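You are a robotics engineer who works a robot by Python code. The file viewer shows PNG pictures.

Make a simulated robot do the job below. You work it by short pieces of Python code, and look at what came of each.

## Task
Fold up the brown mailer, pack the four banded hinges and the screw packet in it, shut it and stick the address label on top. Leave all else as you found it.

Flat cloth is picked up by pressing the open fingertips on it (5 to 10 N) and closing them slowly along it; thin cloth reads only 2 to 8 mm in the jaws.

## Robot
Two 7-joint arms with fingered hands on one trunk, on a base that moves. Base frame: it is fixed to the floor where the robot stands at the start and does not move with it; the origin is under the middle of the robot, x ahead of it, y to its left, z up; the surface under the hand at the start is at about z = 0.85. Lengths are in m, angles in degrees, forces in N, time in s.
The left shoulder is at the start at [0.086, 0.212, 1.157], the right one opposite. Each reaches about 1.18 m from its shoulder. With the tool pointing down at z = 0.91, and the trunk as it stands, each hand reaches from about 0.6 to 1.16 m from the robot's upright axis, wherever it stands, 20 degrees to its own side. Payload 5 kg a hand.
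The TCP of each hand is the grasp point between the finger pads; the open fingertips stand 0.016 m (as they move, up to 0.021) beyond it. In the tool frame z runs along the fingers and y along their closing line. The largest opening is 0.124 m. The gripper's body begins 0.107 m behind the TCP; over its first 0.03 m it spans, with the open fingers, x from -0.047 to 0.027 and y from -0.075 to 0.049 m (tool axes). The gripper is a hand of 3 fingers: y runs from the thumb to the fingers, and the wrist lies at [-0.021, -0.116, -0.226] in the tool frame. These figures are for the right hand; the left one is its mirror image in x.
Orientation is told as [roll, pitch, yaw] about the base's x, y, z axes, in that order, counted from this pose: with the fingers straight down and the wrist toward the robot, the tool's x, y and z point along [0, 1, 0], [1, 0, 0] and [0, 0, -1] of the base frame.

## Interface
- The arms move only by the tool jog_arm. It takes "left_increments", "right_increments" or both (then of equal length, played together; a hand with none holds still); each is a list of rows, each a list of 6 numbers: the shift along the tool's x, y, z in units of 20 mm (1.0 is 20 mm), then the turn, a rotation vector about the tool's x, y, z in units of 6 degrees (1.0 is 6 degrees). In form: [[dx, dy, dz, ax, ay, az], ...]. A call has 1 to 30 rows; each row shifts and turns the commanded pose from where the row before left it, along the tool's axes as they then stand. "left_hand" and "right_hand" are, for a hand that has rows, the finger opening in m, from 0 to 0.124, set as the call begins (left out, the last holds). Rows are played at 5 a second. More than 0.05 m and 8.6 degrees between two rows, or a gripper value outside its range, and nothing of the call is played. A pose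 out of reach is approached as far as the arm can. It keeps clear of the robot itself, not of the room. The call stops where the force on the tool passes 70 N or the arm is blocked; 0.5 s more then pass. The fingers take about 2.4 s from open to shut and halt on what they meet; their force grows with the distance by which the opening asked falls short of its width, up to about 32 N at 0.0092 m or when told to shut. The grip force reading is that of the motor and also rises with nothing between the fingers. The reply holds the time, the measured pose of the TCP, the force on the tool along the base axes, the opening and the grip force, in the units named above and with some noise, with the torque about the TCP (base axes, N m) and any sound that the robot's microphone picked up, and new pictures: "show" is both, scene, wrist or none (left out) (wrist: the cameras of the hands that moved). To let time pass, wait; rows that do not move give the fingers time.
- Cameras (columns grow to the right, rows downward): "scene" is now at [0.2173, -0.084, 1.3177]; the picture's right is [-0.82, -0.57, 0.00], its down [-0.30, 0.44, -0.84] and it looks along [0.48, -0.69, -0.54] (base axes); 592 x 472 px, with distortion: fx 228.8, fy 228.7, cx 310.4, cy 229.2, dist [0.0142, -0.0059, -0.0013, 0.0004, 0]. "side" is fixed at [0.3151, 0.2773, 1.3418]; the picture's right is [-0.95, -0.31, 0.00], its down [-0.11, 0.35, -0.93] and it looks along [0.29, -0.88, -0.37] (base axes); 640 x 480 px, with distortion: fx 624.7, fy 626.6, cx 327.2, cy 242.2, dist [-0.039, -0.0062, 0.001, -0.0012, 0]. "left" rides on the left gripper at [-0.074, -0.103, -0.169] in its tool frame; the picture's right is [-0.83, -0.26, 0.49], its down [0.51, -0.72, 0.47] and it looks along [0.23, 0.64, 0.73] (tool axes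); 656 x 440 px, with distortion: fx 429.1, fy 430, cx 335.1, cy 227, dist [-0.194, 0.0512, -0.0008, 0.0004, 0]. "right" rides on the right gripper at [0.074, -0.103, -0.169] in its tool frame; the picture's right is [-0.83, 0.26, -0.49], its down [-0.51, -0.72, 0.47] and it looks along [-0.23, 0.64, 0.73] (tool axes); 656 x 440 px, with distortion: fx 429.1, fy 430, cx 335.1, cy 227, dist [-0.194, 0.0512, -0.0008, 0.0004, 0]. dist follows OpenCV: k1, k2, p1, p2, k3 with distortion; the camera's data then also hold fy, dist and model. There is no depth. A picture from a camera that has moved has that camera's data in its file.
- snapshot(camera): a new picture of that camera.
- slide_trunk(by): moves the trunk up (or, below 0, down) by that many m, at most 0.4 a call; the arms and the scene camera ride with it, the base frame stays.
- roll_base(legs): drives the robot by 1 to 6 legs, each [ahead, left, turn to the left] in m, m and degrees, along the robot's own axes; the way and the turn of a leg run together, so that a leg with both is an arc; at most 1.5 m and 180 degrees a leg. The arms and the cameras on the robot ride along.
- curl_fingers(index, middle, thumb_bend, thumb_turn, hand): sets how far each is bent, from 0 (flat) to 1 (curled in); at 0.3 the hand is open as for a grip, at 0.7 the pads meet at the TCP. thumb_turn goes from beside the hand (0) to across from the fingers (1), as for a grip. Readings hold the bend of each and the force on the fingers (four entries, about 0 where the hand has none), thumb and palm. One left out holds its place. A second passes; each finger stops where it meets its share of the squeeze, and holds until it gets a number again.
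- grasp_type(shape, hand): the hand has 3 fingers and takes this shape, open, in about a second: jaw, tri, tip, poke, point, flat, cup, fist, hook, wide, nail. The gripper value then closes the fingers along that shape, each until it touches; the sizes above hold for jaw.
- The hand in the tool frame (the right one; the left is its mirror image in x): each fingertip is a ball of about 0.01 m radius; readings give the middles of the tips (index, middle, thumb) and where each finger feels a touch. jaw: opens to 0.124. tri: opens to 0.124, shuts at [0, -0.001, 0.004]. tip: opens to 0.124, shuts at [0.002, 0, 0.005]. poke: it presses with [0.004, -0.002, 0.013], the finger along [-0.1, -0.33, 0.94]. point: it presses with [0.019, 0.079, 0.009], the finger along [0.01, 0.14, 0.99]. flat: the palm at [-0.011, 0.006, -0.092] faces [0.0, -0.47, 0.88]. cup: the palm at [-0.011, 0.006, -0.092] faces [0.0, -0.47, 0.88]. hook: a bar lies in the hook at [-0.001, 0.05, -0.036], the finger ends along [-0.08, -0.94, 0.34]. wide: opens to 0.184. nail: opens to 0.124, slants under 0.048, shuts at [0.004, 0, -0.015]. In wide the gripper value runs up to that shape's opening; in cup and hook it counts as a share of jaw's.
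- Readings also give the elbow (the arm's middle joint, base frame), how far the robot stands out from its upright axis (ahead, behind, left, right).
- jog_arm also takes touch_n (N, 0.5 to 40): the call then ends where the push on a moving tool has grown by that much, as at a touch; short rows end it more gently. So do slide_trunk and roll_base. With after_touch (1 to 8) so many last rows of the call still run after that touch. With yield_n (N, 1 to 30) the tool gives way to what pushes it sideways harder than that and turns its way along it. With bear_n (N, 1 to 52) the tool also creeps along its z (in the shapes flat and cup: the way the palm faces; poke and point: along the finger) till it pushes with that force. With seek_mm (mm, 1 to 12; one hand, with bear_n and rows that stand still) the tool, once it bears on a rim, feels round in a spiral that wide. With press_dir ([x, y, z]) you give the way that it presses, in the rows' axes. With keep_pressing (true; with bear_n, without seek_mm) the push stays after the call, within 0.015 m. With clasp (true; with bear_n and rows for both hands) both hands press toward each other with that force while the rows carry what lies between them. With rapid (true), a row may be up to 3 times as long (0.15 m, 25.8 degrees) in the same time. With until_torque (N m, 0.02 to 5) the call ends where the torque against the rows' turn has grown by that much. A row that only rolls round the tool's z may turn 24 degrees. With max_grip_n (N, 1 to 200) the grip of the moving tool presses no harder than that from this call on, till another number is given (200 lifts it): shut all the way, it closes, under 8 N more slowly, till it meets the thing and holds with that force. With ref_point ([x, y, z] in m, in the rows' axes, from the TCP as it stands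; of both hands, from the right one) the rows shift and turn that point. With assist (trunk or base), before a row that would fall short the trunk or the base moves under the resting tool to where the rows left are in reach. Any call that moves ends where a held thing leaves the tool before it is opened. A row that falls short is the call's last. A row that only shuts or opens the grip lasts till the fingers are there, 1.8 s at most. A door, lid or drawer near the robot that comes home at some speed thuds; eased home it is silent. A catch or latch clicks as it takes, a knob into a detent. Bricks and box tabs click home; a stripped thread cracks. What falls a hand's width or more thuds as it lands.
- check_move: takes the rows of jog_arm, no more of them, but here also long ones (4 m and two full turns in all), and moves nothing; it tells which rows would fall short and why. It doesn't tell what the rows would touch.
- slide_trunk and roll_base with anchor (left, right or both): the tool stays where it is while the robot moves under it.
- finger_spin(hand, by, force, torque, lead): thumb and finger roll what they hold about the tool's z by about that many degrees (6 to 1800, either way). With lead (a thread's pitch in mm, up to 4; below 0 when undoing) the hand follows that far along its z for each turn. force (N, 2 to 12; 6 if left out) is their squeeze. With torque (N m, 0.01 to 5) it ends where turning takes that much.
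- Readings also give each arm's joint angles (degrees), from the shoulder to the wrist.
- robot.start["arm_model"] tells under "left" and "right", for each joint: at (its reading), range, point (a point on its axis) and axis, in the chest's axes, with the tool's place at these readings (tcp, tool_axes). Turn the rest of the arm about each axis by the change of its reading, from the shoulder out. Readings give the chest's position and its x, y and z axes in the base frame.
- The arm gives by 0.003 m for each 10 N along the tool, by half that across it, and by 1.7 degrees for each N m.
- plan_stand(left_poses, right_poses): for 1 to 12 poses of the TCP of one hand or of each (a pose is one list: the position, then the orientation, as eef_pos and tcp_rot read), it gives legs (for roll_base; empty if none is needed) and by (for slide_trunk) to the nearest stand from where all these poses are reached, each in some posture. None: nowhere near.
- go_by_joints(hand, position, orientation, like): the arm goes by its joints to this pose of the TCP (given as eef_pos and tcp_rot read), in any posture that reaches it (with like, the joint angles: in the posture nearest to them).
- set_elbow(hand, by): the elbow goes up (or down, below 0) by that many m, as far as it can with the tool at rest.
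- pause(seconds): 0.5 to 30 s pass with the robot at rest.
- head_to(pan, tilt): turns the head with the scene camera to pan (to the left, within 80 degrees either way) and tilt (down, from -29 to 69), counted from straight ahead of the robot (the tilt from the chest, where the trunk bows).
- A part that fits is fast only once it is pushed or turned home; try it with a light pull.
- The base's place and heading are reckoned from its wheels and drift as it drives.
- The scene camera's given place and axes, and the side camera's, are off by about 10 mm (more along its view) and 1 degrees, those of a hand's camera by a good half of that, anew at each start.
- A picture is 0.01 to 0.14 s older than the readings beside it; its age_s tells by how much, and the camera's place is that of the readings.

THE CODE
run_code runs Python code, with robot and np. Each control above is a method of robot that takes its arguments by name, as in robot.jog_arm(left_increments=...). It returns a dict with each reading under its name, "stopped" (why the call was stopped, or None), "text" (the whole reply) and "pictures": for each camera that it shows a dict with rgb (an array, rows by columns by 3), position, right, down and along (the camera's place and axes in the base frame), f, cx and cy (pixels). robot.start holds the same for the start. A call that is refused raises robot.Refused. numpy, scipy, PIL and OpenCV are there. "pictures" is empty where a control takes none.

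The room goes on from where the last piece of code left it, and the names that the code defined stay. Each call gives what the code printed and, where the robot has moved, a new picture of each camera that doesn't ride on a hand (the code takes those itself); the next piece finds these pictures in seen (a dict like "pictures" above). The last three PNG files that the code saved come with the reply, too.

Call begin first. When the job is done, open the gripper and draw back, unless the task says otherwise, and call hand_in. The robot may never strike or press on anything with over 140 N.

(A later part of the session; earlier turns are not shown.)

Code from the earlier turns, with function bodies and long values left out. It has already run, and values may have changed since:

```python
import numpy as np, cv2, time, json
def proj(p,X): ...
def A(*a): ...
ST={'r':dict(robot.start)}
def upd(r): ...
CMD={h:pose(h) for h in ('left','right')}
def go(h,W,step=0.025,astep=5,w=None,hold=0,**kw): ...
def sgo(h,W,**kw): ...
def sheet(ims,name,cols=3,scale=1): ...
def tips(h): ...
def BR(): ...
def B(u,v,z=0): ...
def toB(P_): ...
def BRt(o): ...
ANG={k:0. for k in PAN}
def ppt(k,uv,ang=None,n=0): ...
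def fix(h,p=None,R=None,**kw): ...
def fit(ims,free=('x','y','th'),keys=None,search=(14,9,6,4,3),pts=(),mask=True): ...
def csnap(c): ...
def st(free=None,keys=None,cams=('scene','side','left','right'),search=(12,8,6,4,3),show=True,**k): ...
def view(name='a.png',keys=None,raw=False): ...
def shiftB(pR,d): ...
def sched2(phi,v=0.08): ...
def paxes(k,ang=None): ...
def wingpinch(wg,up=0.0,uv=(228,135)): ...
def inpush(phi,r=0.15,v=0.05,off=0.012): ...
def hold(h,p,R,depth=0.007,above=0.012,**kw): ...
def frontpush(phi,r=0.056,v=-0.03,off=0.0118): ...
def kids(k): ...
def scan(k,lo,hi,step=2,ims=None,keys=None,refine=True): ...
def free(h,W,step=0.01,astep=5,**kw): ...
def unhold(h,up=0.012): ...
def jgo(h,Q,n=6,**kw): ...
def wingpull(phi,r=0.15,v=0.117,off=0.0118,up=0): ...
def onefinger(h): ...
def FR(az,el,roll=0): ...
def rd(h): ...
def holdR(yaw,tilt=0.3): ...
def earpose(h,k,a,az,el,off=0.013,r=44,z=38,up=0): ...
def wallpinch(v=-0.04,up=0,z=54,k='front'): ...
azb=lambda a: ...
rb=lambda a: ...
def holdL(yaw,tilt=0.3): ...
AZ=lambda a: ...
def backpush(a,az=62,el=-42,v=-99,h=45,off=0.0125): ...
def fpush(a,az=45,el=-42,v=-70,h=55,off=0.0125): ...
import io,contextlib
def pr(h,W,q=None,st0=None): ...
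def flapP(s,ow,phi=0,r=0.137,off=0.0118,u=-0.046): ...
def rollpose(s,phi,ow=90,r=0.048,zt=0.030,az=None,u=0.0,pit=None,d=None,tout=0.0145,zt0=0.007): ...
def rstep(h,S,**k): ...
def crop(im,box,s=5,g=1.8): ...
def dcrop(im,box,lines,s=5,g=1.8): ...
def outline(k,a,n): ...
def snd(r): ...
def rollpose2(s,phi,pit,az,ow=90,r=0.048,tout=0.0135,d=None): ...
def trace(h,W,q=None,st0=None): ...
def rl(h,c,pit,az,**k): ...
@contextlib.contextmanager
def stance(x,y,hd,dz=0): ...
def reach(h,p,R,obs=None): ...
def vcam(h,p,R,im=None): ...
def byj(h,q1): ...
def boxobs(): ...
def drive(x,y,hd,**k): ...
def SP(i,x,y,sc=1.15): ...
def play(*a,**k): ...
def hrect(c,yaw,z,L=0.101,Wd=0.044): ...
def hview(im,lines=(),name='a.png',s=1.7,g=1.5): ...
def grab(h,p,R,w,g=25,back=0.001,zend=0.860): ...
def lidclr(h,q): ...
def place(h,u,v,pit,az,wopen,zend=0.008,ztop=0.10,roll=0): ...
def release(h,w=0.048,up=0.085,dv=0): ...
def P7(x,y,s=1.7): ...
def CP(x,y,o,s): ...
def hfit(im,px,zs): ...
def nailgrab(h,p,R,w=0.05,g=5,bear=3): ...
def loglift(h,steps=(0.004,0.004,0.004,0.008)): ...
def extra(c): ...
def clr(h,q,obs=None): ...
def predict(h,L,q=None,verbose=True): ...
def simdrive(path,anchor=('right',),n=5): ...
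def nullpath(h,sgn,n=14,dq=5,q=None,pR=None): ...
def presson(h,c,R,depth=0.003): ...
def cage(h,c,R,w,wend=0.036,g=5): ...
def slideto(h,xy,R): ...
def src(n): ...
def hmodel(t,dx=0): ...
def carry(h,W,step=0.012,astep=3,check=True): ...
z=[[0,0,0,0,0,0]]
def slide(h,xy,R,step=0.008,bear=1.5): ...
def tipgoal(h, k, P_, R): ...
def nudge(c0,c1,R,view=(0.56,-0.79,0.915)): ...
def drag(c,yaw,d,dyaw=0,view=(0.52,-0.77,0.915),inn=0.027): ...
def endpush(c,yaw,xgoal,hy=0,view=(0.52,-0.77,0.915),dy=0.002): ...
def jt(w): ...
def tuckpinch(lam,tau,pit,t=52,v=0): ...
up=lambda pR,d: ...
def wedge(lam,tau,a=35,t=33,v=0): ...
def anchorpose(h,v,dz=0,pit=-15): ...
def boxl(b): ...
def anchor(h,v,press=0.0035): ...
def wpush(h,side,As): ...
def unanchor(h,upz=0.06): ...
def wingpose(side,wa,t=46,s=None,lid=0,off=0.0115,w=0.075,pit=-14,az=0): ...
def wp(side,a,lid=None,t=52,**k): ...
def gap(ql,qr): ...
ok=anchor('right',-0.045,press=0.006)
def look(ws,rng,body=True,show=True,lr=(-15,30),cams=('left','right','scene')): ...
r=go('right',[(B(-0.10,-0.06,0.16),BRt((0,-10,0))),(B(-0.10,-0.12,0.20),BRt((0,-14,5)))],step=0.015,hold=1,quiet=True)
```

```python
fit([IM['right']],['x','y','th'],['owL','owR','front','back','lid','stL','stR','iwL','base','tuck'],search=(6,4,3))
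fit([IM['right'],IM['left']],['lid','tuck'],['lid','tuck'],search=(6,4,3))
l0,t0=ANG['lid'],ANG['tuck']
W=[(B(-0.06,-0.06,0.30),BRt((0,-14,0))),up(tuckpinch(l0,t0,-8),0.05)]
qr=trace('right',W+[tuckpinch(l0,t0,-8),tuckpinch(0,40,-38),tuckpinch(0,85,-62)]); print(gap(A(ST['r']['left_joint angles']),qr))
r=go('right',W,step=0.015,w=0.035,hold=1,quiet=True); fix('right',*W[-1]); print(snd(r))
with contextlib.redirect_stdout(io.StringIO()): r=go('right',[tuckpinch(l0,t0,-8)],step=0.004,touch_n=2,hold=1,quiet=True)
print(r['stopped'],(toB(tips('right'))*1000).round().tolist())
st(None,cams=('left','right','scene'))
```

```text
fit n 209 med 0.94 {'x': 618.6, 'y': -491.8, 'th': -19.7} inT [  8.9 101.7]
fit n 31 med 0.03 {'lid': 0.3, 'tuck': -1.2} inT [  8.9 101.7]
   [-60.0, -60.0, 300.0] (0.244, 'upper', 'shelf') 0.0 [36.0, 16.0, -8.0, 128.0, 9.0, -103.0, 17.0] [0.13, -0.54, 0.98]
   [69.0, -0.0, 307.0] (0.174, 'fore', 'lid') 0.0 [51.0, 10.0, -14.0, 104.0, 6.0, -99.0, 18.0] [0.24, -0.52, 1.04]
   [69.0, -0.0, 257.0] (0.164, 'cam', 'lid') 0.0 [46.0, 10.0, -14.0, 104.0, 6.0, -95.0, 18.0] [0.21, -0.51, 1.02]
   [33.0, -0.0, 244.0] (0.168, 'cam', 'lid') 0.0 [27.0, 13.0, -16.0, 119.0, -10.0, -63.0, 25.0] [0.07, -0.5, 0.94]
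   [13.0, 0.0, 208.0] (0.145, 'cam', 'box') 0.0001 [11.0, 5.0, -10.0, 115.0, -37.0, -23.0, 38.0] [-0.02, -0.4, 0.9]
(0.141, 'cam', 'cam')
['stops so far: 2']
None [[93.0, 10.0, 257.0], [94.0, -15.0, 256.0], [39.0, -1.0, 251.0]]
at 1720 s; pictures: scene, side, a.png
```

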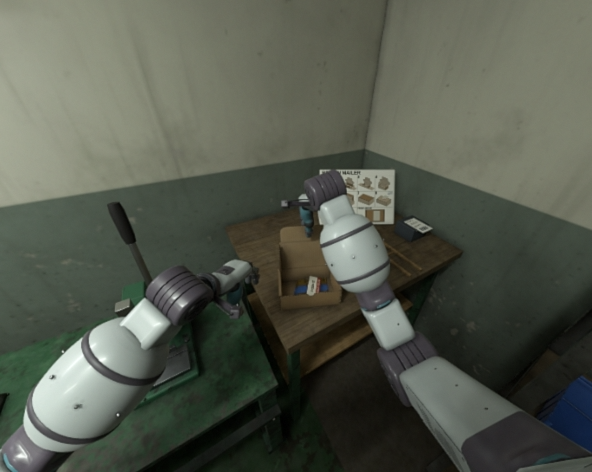

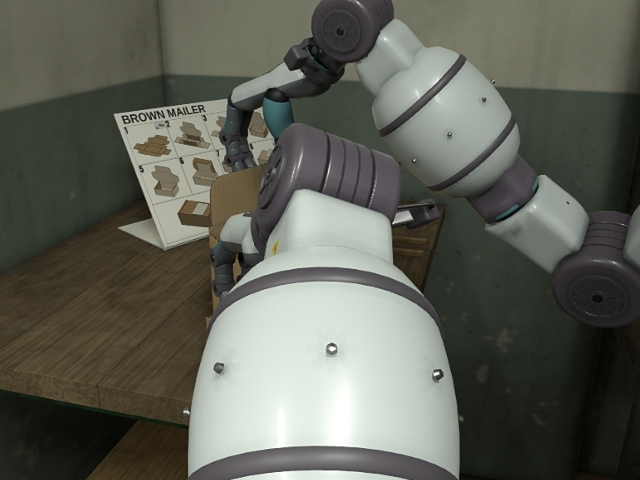

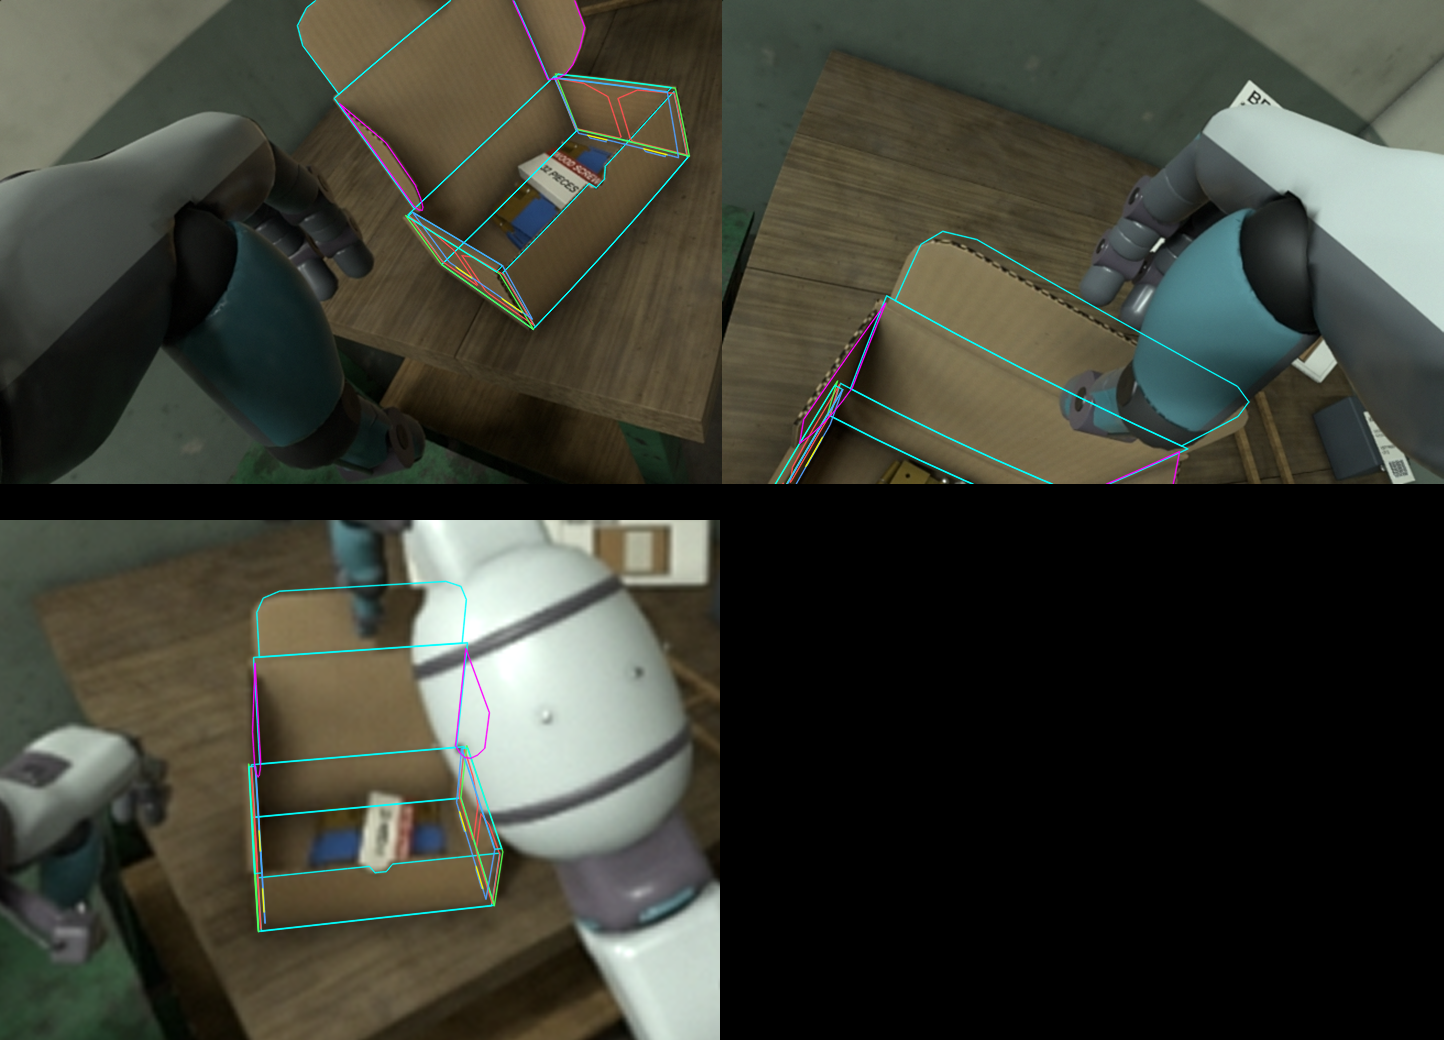

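```python
r=sgo('left',[(B(-0.10,0.21,0.22),BRt((0,-22,-22)))],step=0.015,quiet=True)
r=upd(robot.jog_arm(right_increments=z*7,right_hand=0.0,max_grip_n=20)); print(r['right_grip_width'],r['right_finger forces'],r['right_force'])
pitf=lambda t:float(np.interp(t,[0,15,40,60,85],[-8,-27,-48,-58,-62]))
def tfold(Ts):
    for t in Ts:
        r=go('right',[tuckpinch(0,t,pitf(t))],step=0.004,astep=3,quiet=True)
        if r['stopped']: print('STOP',r['stopped']); return r
    r=upd(robot.pause(seconds=0.5)); print(t,r['right_mean force'],r['right_finger forces'],r['right_grip_width'],r['right_joint angles'],(toB(tips('right'))*1000).round().tolist()); return r
tfold([5,10,15]); tfold([25,35,45])
ANG['tuck']=45
look(['tuck'],(10,70))
```

```text
pred left clear (0.157, 'fore', 'ram') ikerr 0.0000 q [ 35.  34. -33. 128.  24. -69.  27.] elb [0.32 0.24 1.02]
0.0007 [8.7, 8.3, 0.1, 0.0, 17.0, 0.0] [0.2, 0.7, 0.1]
15 [-0.13, 1.47, 2.32] [9.9, 9.0, 0.0, 0.0, 19.3, 0.1] 0.0009 [36.5, 15.0, -17.5, 114.6, -1.5, -77.0, 24.6] [[58.0, 8.0, 256.0], [58.0, -17.0, 254.0], [41.0, -1.0, 249.0]]
45 [-3.55, 1.01, 13.57] [12.2, 11.4, 0.1, 0.0, 19.7, 0.0] 0.0012 [21.2, 14.7, -16.9, 119.7, -21.3, -47.1, 33.8] [[31.0, 10.0, 250.0], [32.0, -16.0, 250.0], [18.0, -0.0, 238.0]]
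fit n 320 med 1.00 {'x': 622.0, 'y': -489.9, 'th': -20.4} inT [ 12.4 103.3]
scan lid [(29, np.float64(0.062)), (25, np.float64(0.062)), (27, np.float64(0.062)), (-15, np.float64(0.0))] fit n 51 med 1.00 {'lid': 25.0} inT [ 12.4 103.3]
scan tuck [(22, np.float64(0.077)), (10, np.float64(0.076)), (12, np.float64(0.075)), (24, np.float64(0.074))] fit n 70 med 1.20 {'tuck': 22.8} inT [ 12.4 103.3]
at 1732 s; pictures: scene, side, a.png
```

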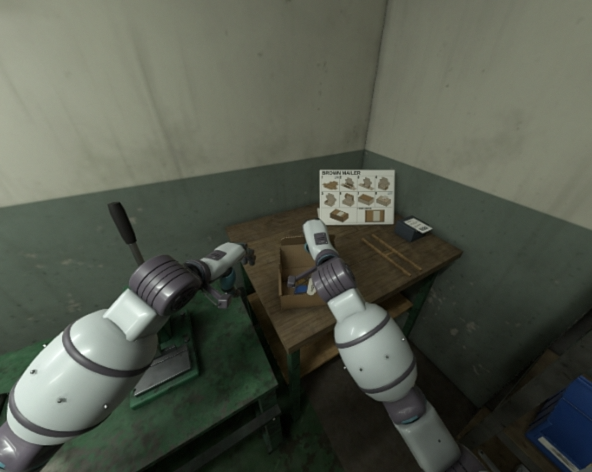

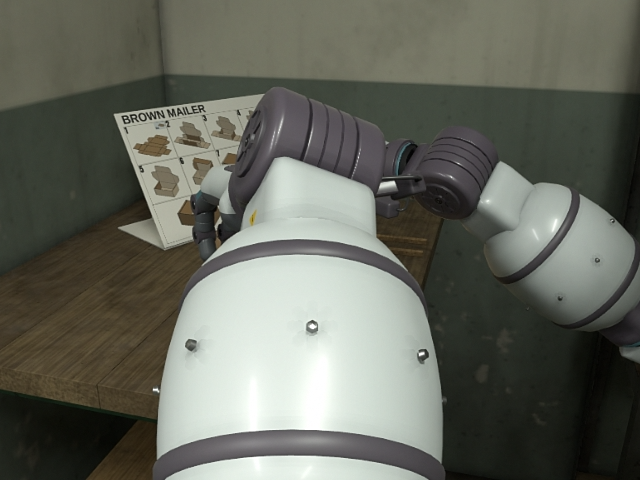

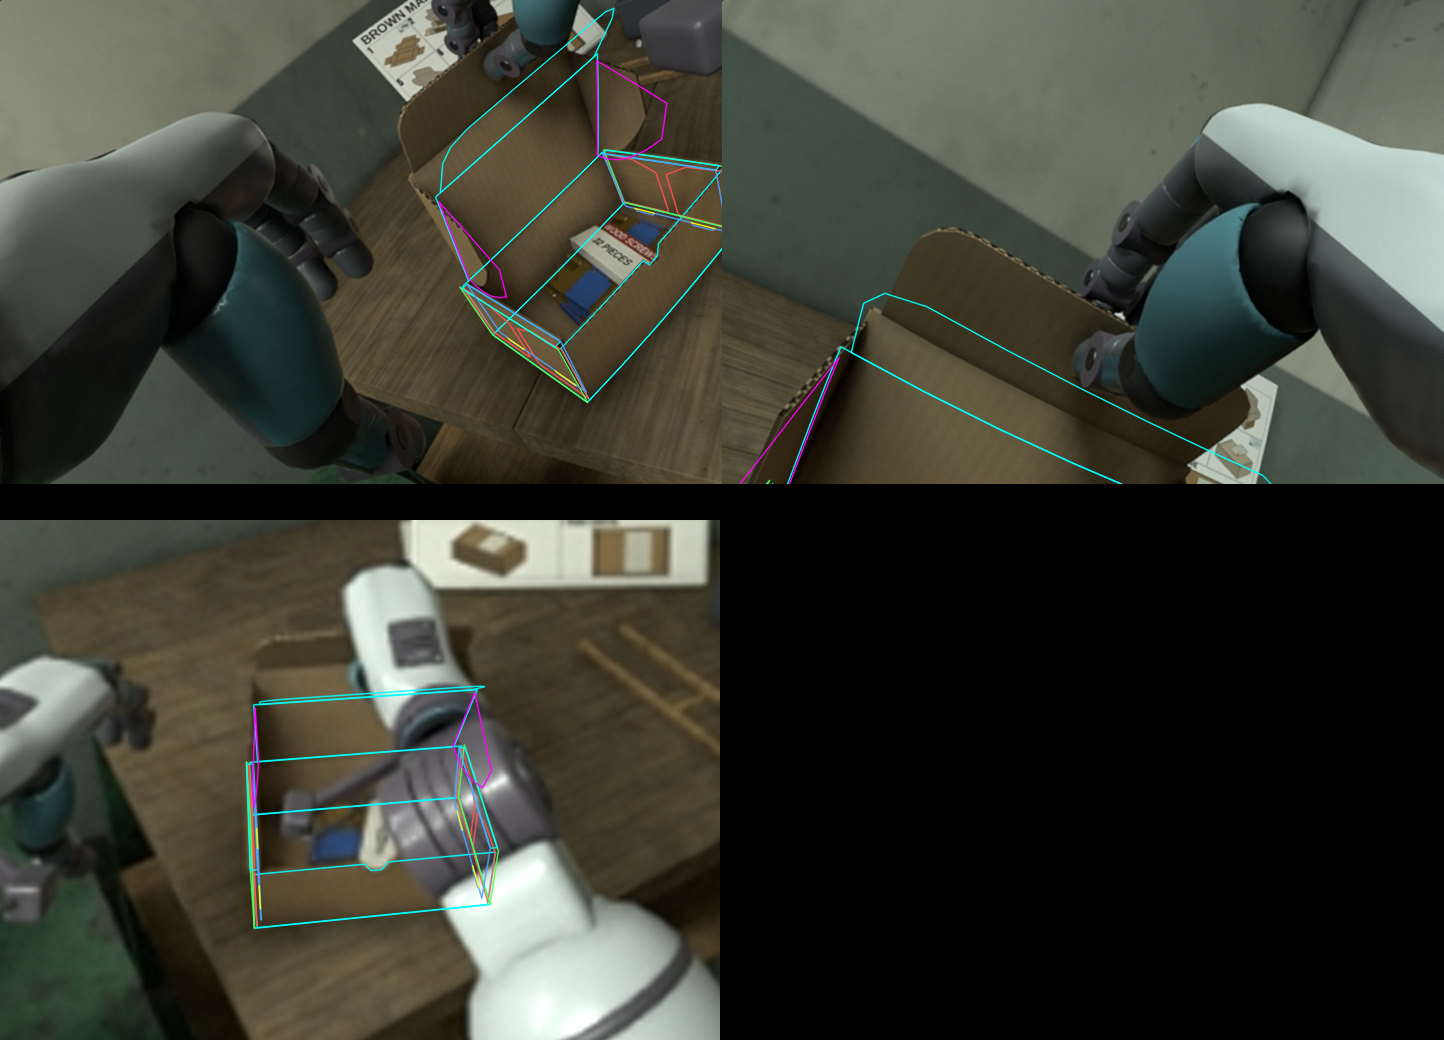

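```python
def lt(l,t,search=(16,10,6,4,3),cams=('left','right')):
    ANG['lid']=l; ANG['tuck']=t; fit([IM[c] for c in cams],['lid','tuck'],['lid','tuck'],search=search)
lt(9,30)
tfold([55,62]); tfold([70])
st(None,cams=('left','right','scene'),show=False); lt(3,62); view()
```

```text
fit n 52 med 0.38 {'lid': 10.4, 'tuck': 16.6} inT [ 12.4 103.3]
62 [-2.74, -3.12, 7.01] [11.1, 9.7, 0.0, 0.0, 15.7, 0.0] 0.0015 [16.5, 12.9, -16.6, 117.5, -35.6, -35.8, 43.3] [[20.0, 9.0, 234.0], [21.0, -18.0, 233.0], [11.0, -1.0, 218.0]]
70 [-3.55, -3.12, 7.0] [11.1, 10.5, 0.0, 0.0, 15.9, 0.0] 0.0004 [15.1, 11.5, -15.7, 116.9, -38.5, -32.8, 44.8] [[18.0, 8.0, 228.0], [19.0, -19.0, 227.0], [9.0, -2.0, 212.0]]
fit n 100 med 0.55 {'lid': 3.8, 'tuck': 66.1} inT [ 12.4 103.3]
at 1736 s; pictures: scene, side, a.png
```

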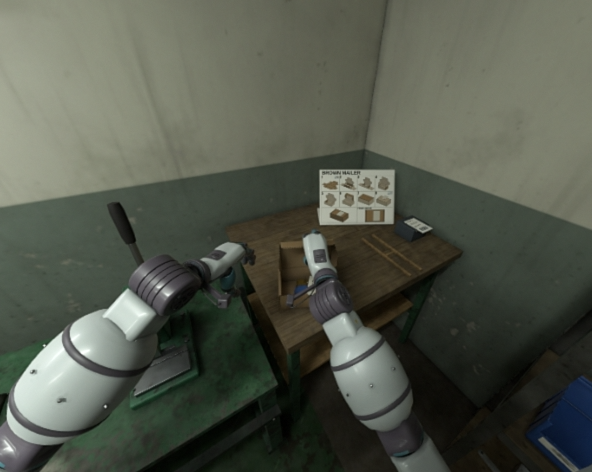

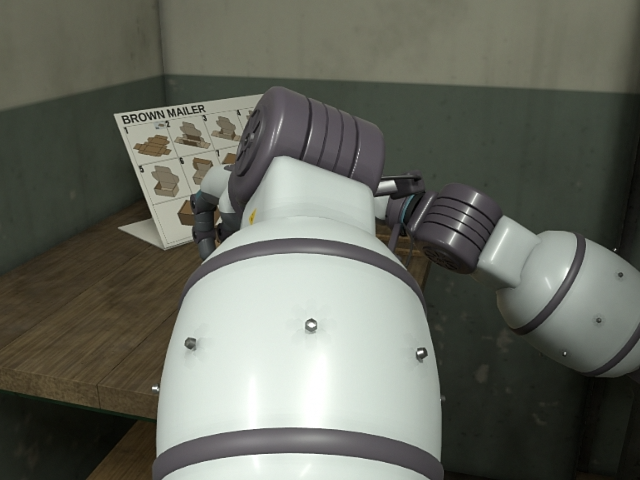

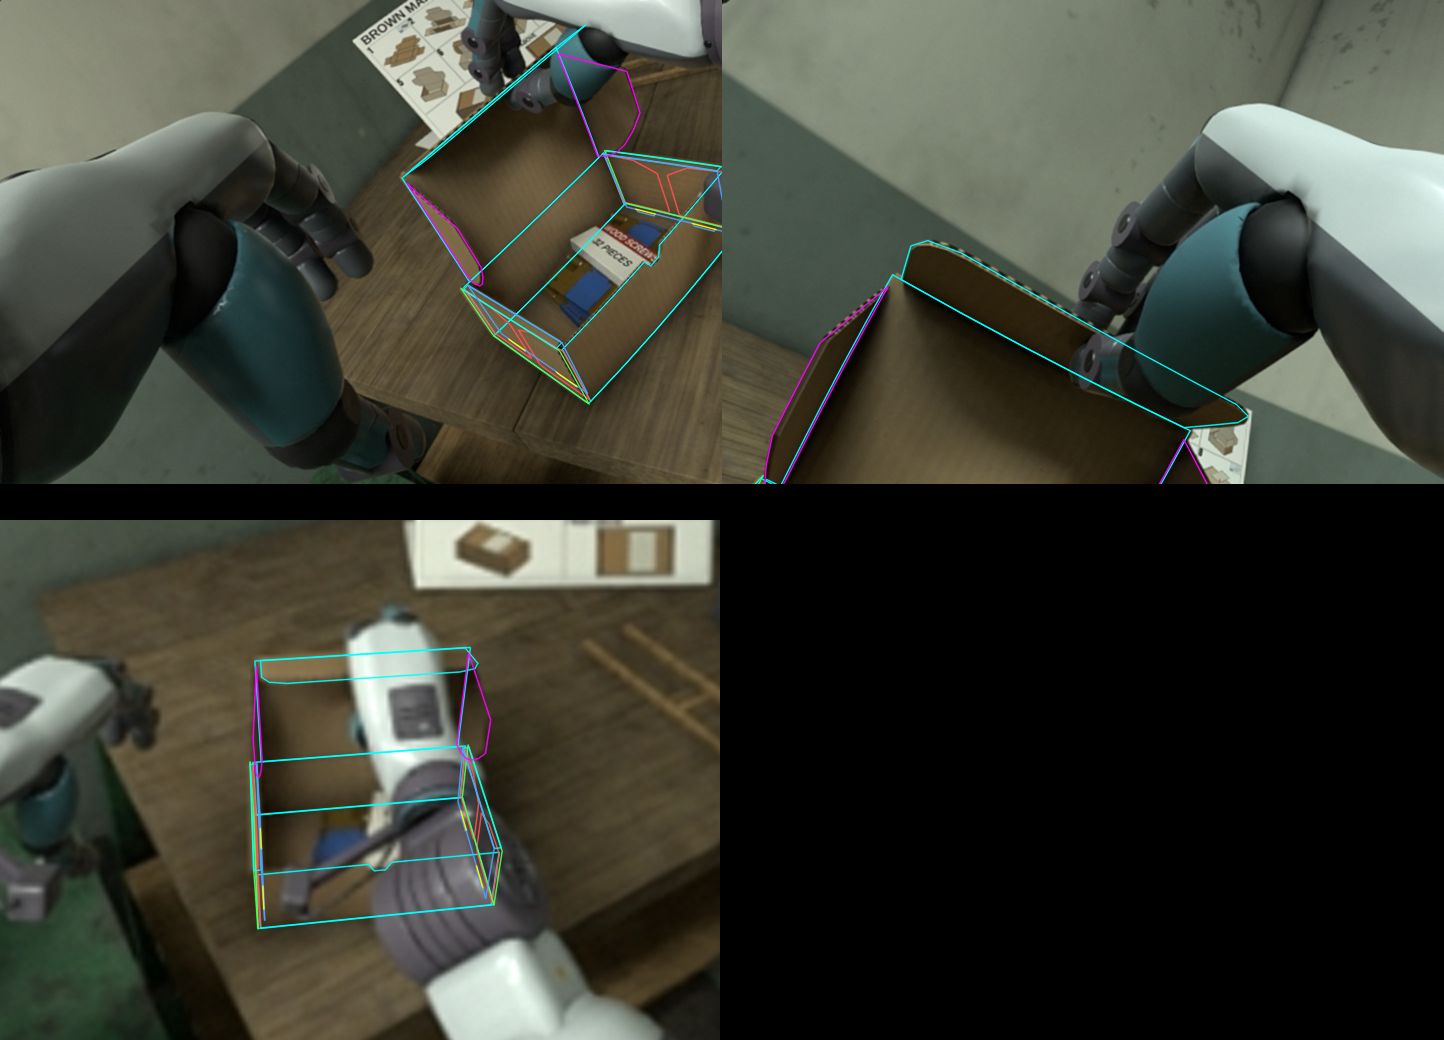

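```python
tfold([78,88])
print(ST['r']['right_bend'])
r=upd(robot.curl_fingers(hand='right',thumb_bend=0.5)); print(r['right_bend'],r['right_finger forces'],r['right_force'],(toB(tips('right'))*1000).round().tolist())
st(None,cams=('left','right','scene'),show=False); lt(2,86); view()
```

```text
88 [-2.69, -0.88, 12.84] [12.5, 18.5, 0.0, 0.1, 18.6, 0.0] 0.0005 [13.1, 11.0, -15.6, 115.0, -47.5, -28.3, 52.4] [[14.0, 9.0, 213.0], [15.0, -16.0, 214.0], [7.0, 1.0, 197.0]]
[0.71, 0.71, 0.68, 1.0]
[0.71, 0.71, 0.55, 1.0] [1.8, 1.9, 0.0, 0.0, 0.1, 0.1] [-1.6, -1.4, 4.1] [[18.0, 8.0, 209.0], [20.0, -18.0, 210.0], [-4.0, -4.0, 168.0]]
fit n 104 med 0.08 {'lid': -1.5, 'tuck': 94.7} inT [ 12.4 103.3]
at 1739 s; pictures: scene, side, a.png
```

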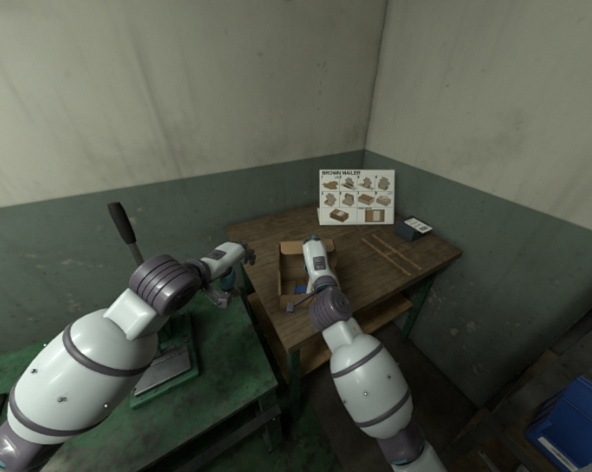

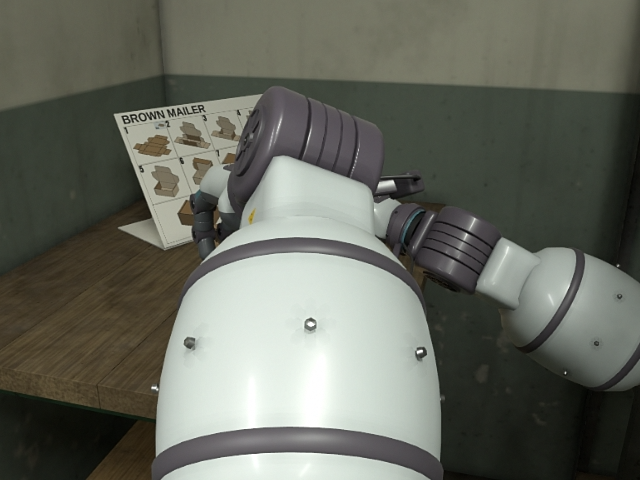

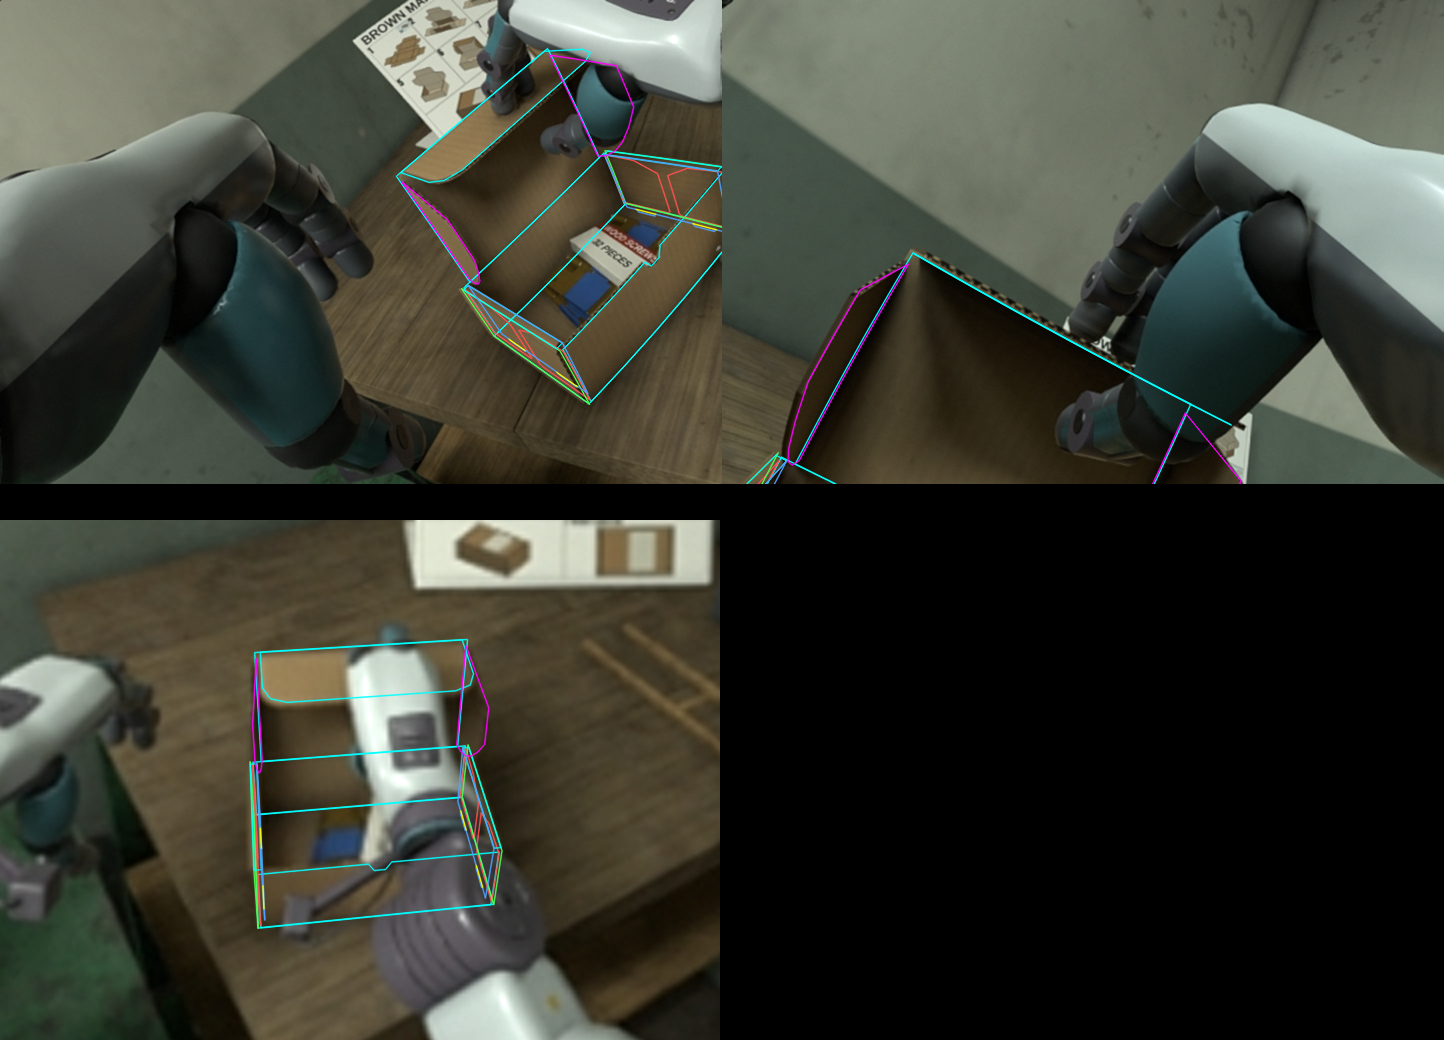

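```python
r=go('right',[shiftB(CMD['right'],(-0.001,0,-0.008))],step=0.002,hold=2,quiet=True); print(r['right_finger forces'],(toB(tips('right'))*1000).round().tolist())
st(None,cams=('left','right','scene'),show=False); lt(0,103,search=(8,6,4,3))
r=free('right',[shiftB(CMD['right'],(-0.001,0,0.018)),shiftB(CMD['right'],(-0.004,0,0.036))],step=0.004,hold=1); print(r['right_finger forces'],(toB(tips('right'))*1000).round().tolist())
r=free('right',[shiftB(CMD['right'],(-0.05,0,0.004))],step=0.008)
r=sgo('right',[(B(-0.08,-0.03,0.25),BRt((0,-25,0)))],step=0.012,astep=4,w=0.075,hold=2,quiet=True); upd(robot.pause(seconds=0.5))
st(['x','y','th'],['owL','owR','front','back','stL','stR','base'],cams=('left','right','scene'),show=False,search=(6,4,3)); lt(0,72); scan('wgL',70,100); scan('wgR',70,100); view()
```

```text
[0.5, 3.6, 0.1, 0.0, 0.0, 0.0] [[16.0, 8.0, 200.0], [20.0, -17.0, 203.0], [-6.0, -3.0, 159.0]]
fit n 100 med 0.54 {'lid': 0.8, 'tuck': 101.6} inT [ 12.4 103.3]
[0.0, 0.0, 0.1, 0.0, 0.0, 0.1] [[13.0, 9.0, 234.0], [16.0, -17.0, 236.0], [-9.0, -3.0, 193.0]]
  pred right clear (0.204, 'upper', 'shelf') ikerr 0.0001 q [ 27.  25. -19. 133.   0. -86.  33.] elb [ 0.04 -0.58  0.96]
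fit n 410 med 1.00 {'x': 623.3, 'y': -489.1, 'th': -20.6} inT [ 13.7 104.1]
fit n 120 med 0.49 {'lid': 0.9, 'tuck': 74.0} inT [ 13.7 104.1]
scan wgL [(84, np.float64(0.138)), (86, np.float64(0.136)), (88, np.float64(0.135)), (82, np.float64(0.124))] fit n 127 med 0.50 {'wgL': 86.1} inT [ 13.7 104.1]
scan wgR [(82, np.float64(0.103)), (78, np.float64(0.102)), (80, np.float64(0.102)), (76, np.float64(0.101))] fit n 95 med 1.00 {'wgR': 77.4} inT [ 13.7 104.1]
at 1750 s; pictures: scene, side, a.png
```

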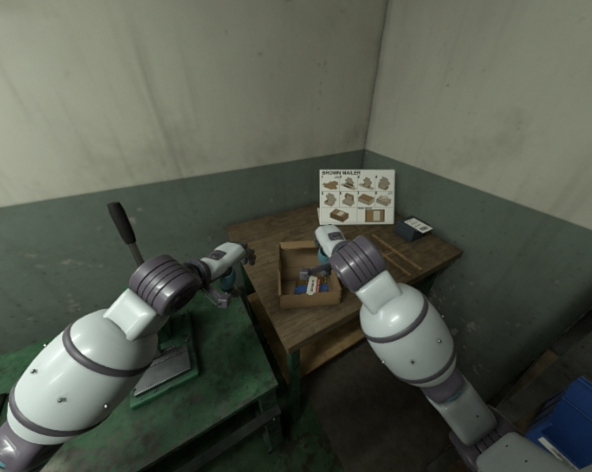

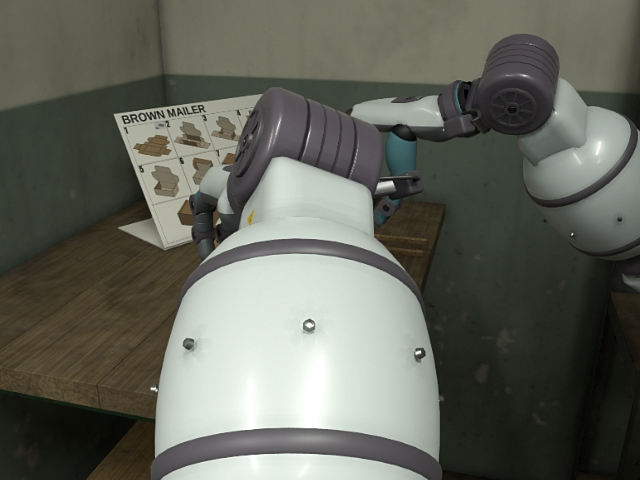

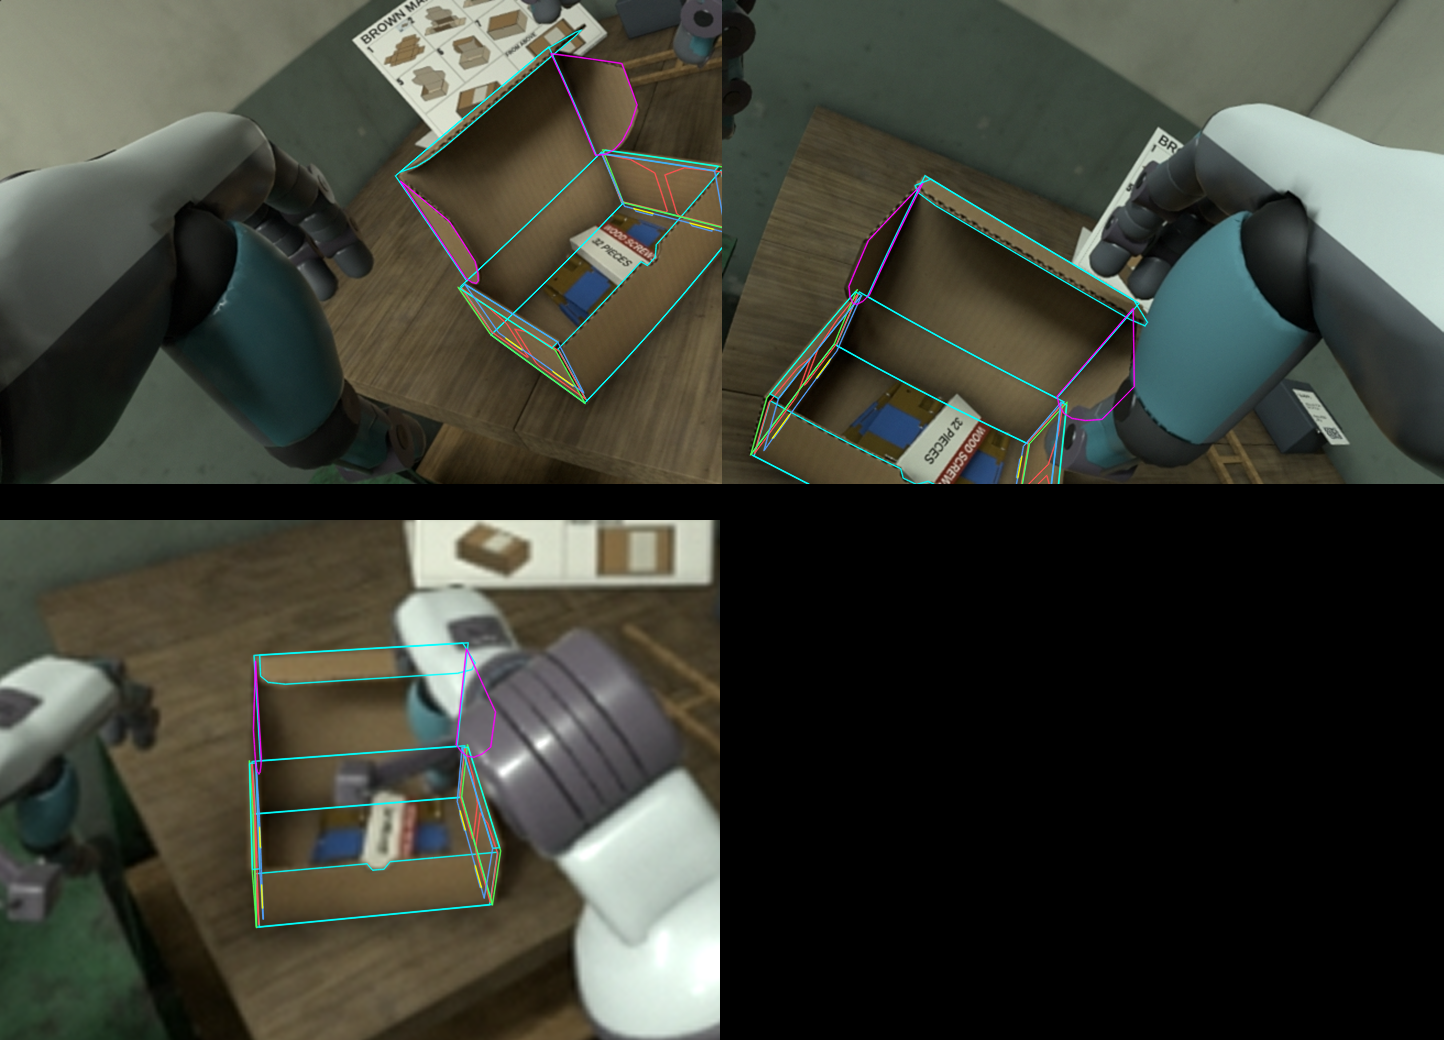

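```python
def lidpull(lam,a=24,w=0.105,pit=None,off=0.0115,v=0):
    if pit is None: pit=float(np.interp(lam,[0,40,70],[-8,0,0]))
    F=ppt('lid',(268.6-a,v),dict(ANG,lid=lam),-off)[0]; R=BRt((0,pit,0)); t=jt(w)
    return (F-R@((t[0]+t[1])/2),R)
W=[up(lidpull(0,off=0.022),0.085),lidpull(0,off=0.022)]
qr=trace('right',W+[lidpull(40),lidpull(70)]); print(gap(A(ST['r']['left_joint angles']),qr))
r=go('right',[(B(-0.06,-0.01,0.27),BRt((0,-15,0))),W[0]],step=0.012,w=0.105,hold=2,quiet=True); fix('right',*W[0])
with contextlib.redirect_stdout(io.StringIO()): r=go('right',W[1:],step=0.005,touch_n=2,quiet=True)
print(r['stopped'],(toB(tips('right'))*1000).round().tolist())
def lpull(Ls):
    for l in Ls:
        r=go('right',[lidpull(l)],step=0.004,quiet=True)
        if r['stopped']: print('STOP',r['stopped']); return r
    r=upd(robot.pause(seconds=0.5)); print(l,(A(r['right_mean force'])@BR()).round(2),r['right_finger forces'],(toB(tips('right'))*1000).round().tolist()[:2]); return r
def wingview(name='a.png',raw=False):
    T=[]
    for c in ('left','right','scene'):
        im=IM[c]
        for sg in (1,-1):
            u,v=proj(im,B(0.03,sg*0.1,0.085))[0]; hw=22 if c=='scene' else 70
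            if not(0<u<im['rgb'].shape[1] and 0<v<im['rgb'].shape[0]): continue
            u=int(np.clip(u,hw,im['rgb'].shape[1]-hw)); v=int(np.clip(v,hw,im['rgb'].shape[0]-hw))
            T.append(crop(im,(u-hw,v-hw,u+hw,v+hw),250/hw,2.2))
    sheet(T,name,3)
if not r['stopped']:
    lpull([5,10]); lpull([16]); lpull([22])
st(None,cams=('left','right','scene'),show=False); lt(22,73); wingview()
```

```text
[29.0, 4.0, 259.0] (0.192, 'fore', 'lid') 0.0 [46.0, 17.0, -21.0, 110.0, 10.0, -97.0, 28.0] [0.19, -0.56, 1.03]
   [29.0, 4.0, 174.0] (0.15, 'cam', 'lid') 0.0 [40.0, 18.0, -23.0, 107.0, 8.0, -88.0, 29.0] [0.15, -0.55, 0.99]
   [-52.0, 4.0, 165.0] (0.169, 'cam', 'lid') 0.0 [36.0, 18.0, -22.0, 115.0, 11.0, -100.0, 30.0] [0.12, -0.55, 0.98]
   [-89.0, 4.0, 124.0] (0.201, 'fore', 'box') 0.0 [30.0, 20.0, -23.0, 119.0, 9.0, -97.0, 32.0] [0.07, -0.55, 0.96]
(0.107, 'cam', 'cam')
None [[91.0, 12.0, 176.0], [91.0, -13.0, 176.0], [-33.0, 3.0, 159.0]]
10 [ 0.7  -0.04  0.17] [0.4, 0.2, 0.0, 0.0, 0.0, 0.0] [[62.0, 13.0, 176.0], [62.0, -12.0, 175.0]]
16 [1.22 0.13 0.82] [0.9, 0.6, 0.0, 0.1, 0.1, 0.0] [[51.0, 13.0, 174.0], [51.0, -10.0, 173.0]]
22 [1.48 0.74 0.03] [0.6, 0.8, 0.0, 0.1, 0.0, 0.1] [[39.0, 12.0, 172.0], [40.0, -12.0, 172.0]]
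fit n 93 med 1.11 {'lid': 19.6, 'tuck': 67.6} inT [ 13.7 104.1]
at 1763 s; pictures: scene, side, a.png
```

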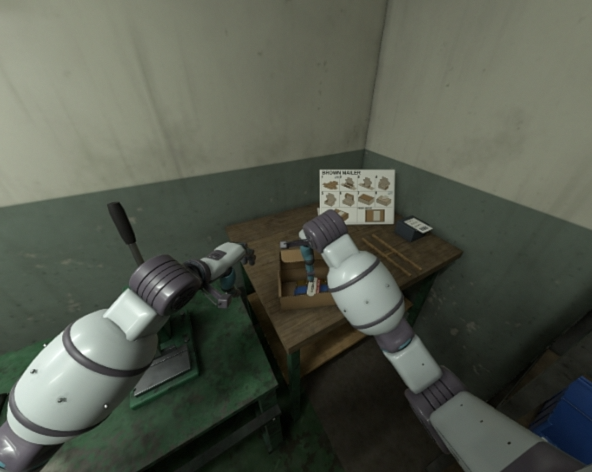

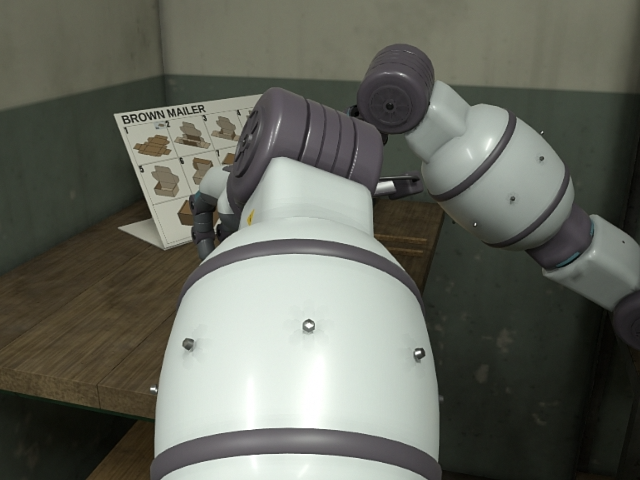

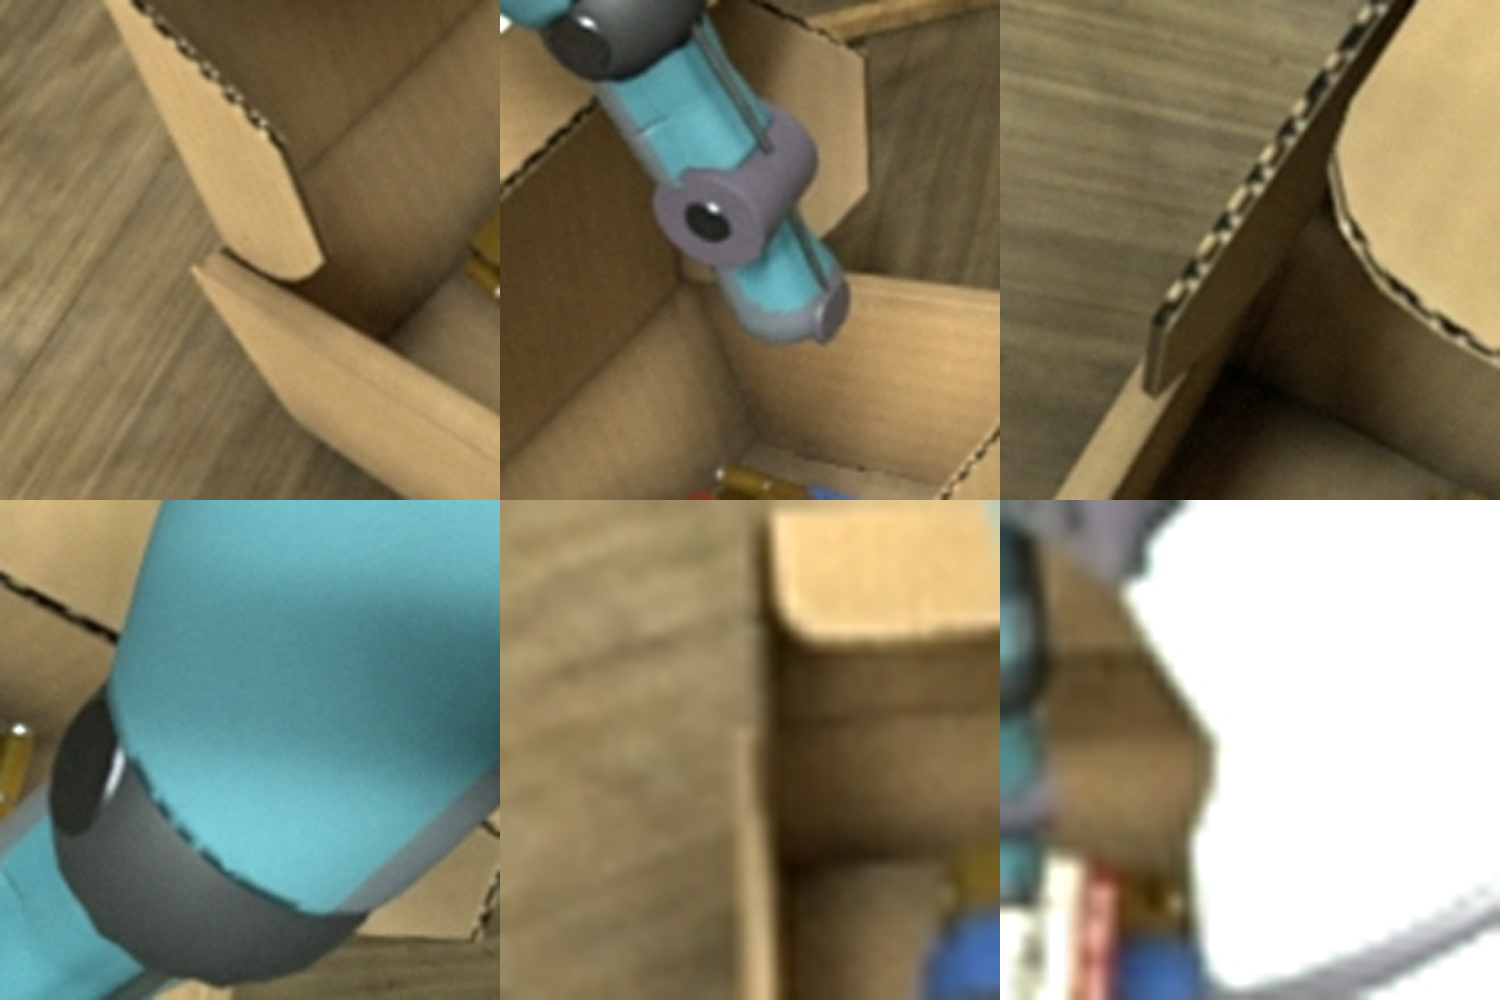

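```python
lpull([27]); lpull([33])
st(['x','y','th'],['owL','owR','front','back','stL','stR','base'],cams=('left','right','scene'),show=False,search=(6,4,3)); lt(31,70); wingview()
```

```text
27 [ 2.3  -0.32  0.62] [0.9, 1.1, 0.0, 0.0, 0.1, 0.1] [[29.0, 13.0, 169.0], [31.0, -10.0, 169.0]]
33 [2.01 0.95 1.57] [0.6, 2.0, 0.1, 0.1, 0.0, 0.0] [[21.0, 14.0, 166.0], [20.0, -11.0, 167.0]]
fit n 386 med 0.93 {'x': 616.2, 'y': -485.5, 'th': -19.3} inT [  6.8 108.1]
fit n 112 med 1.01 {'lid': 26.5, 'tuck': 69.5} inT [  6.8 108.1]
at 1767 s; pictures: scene, side, a.png
```

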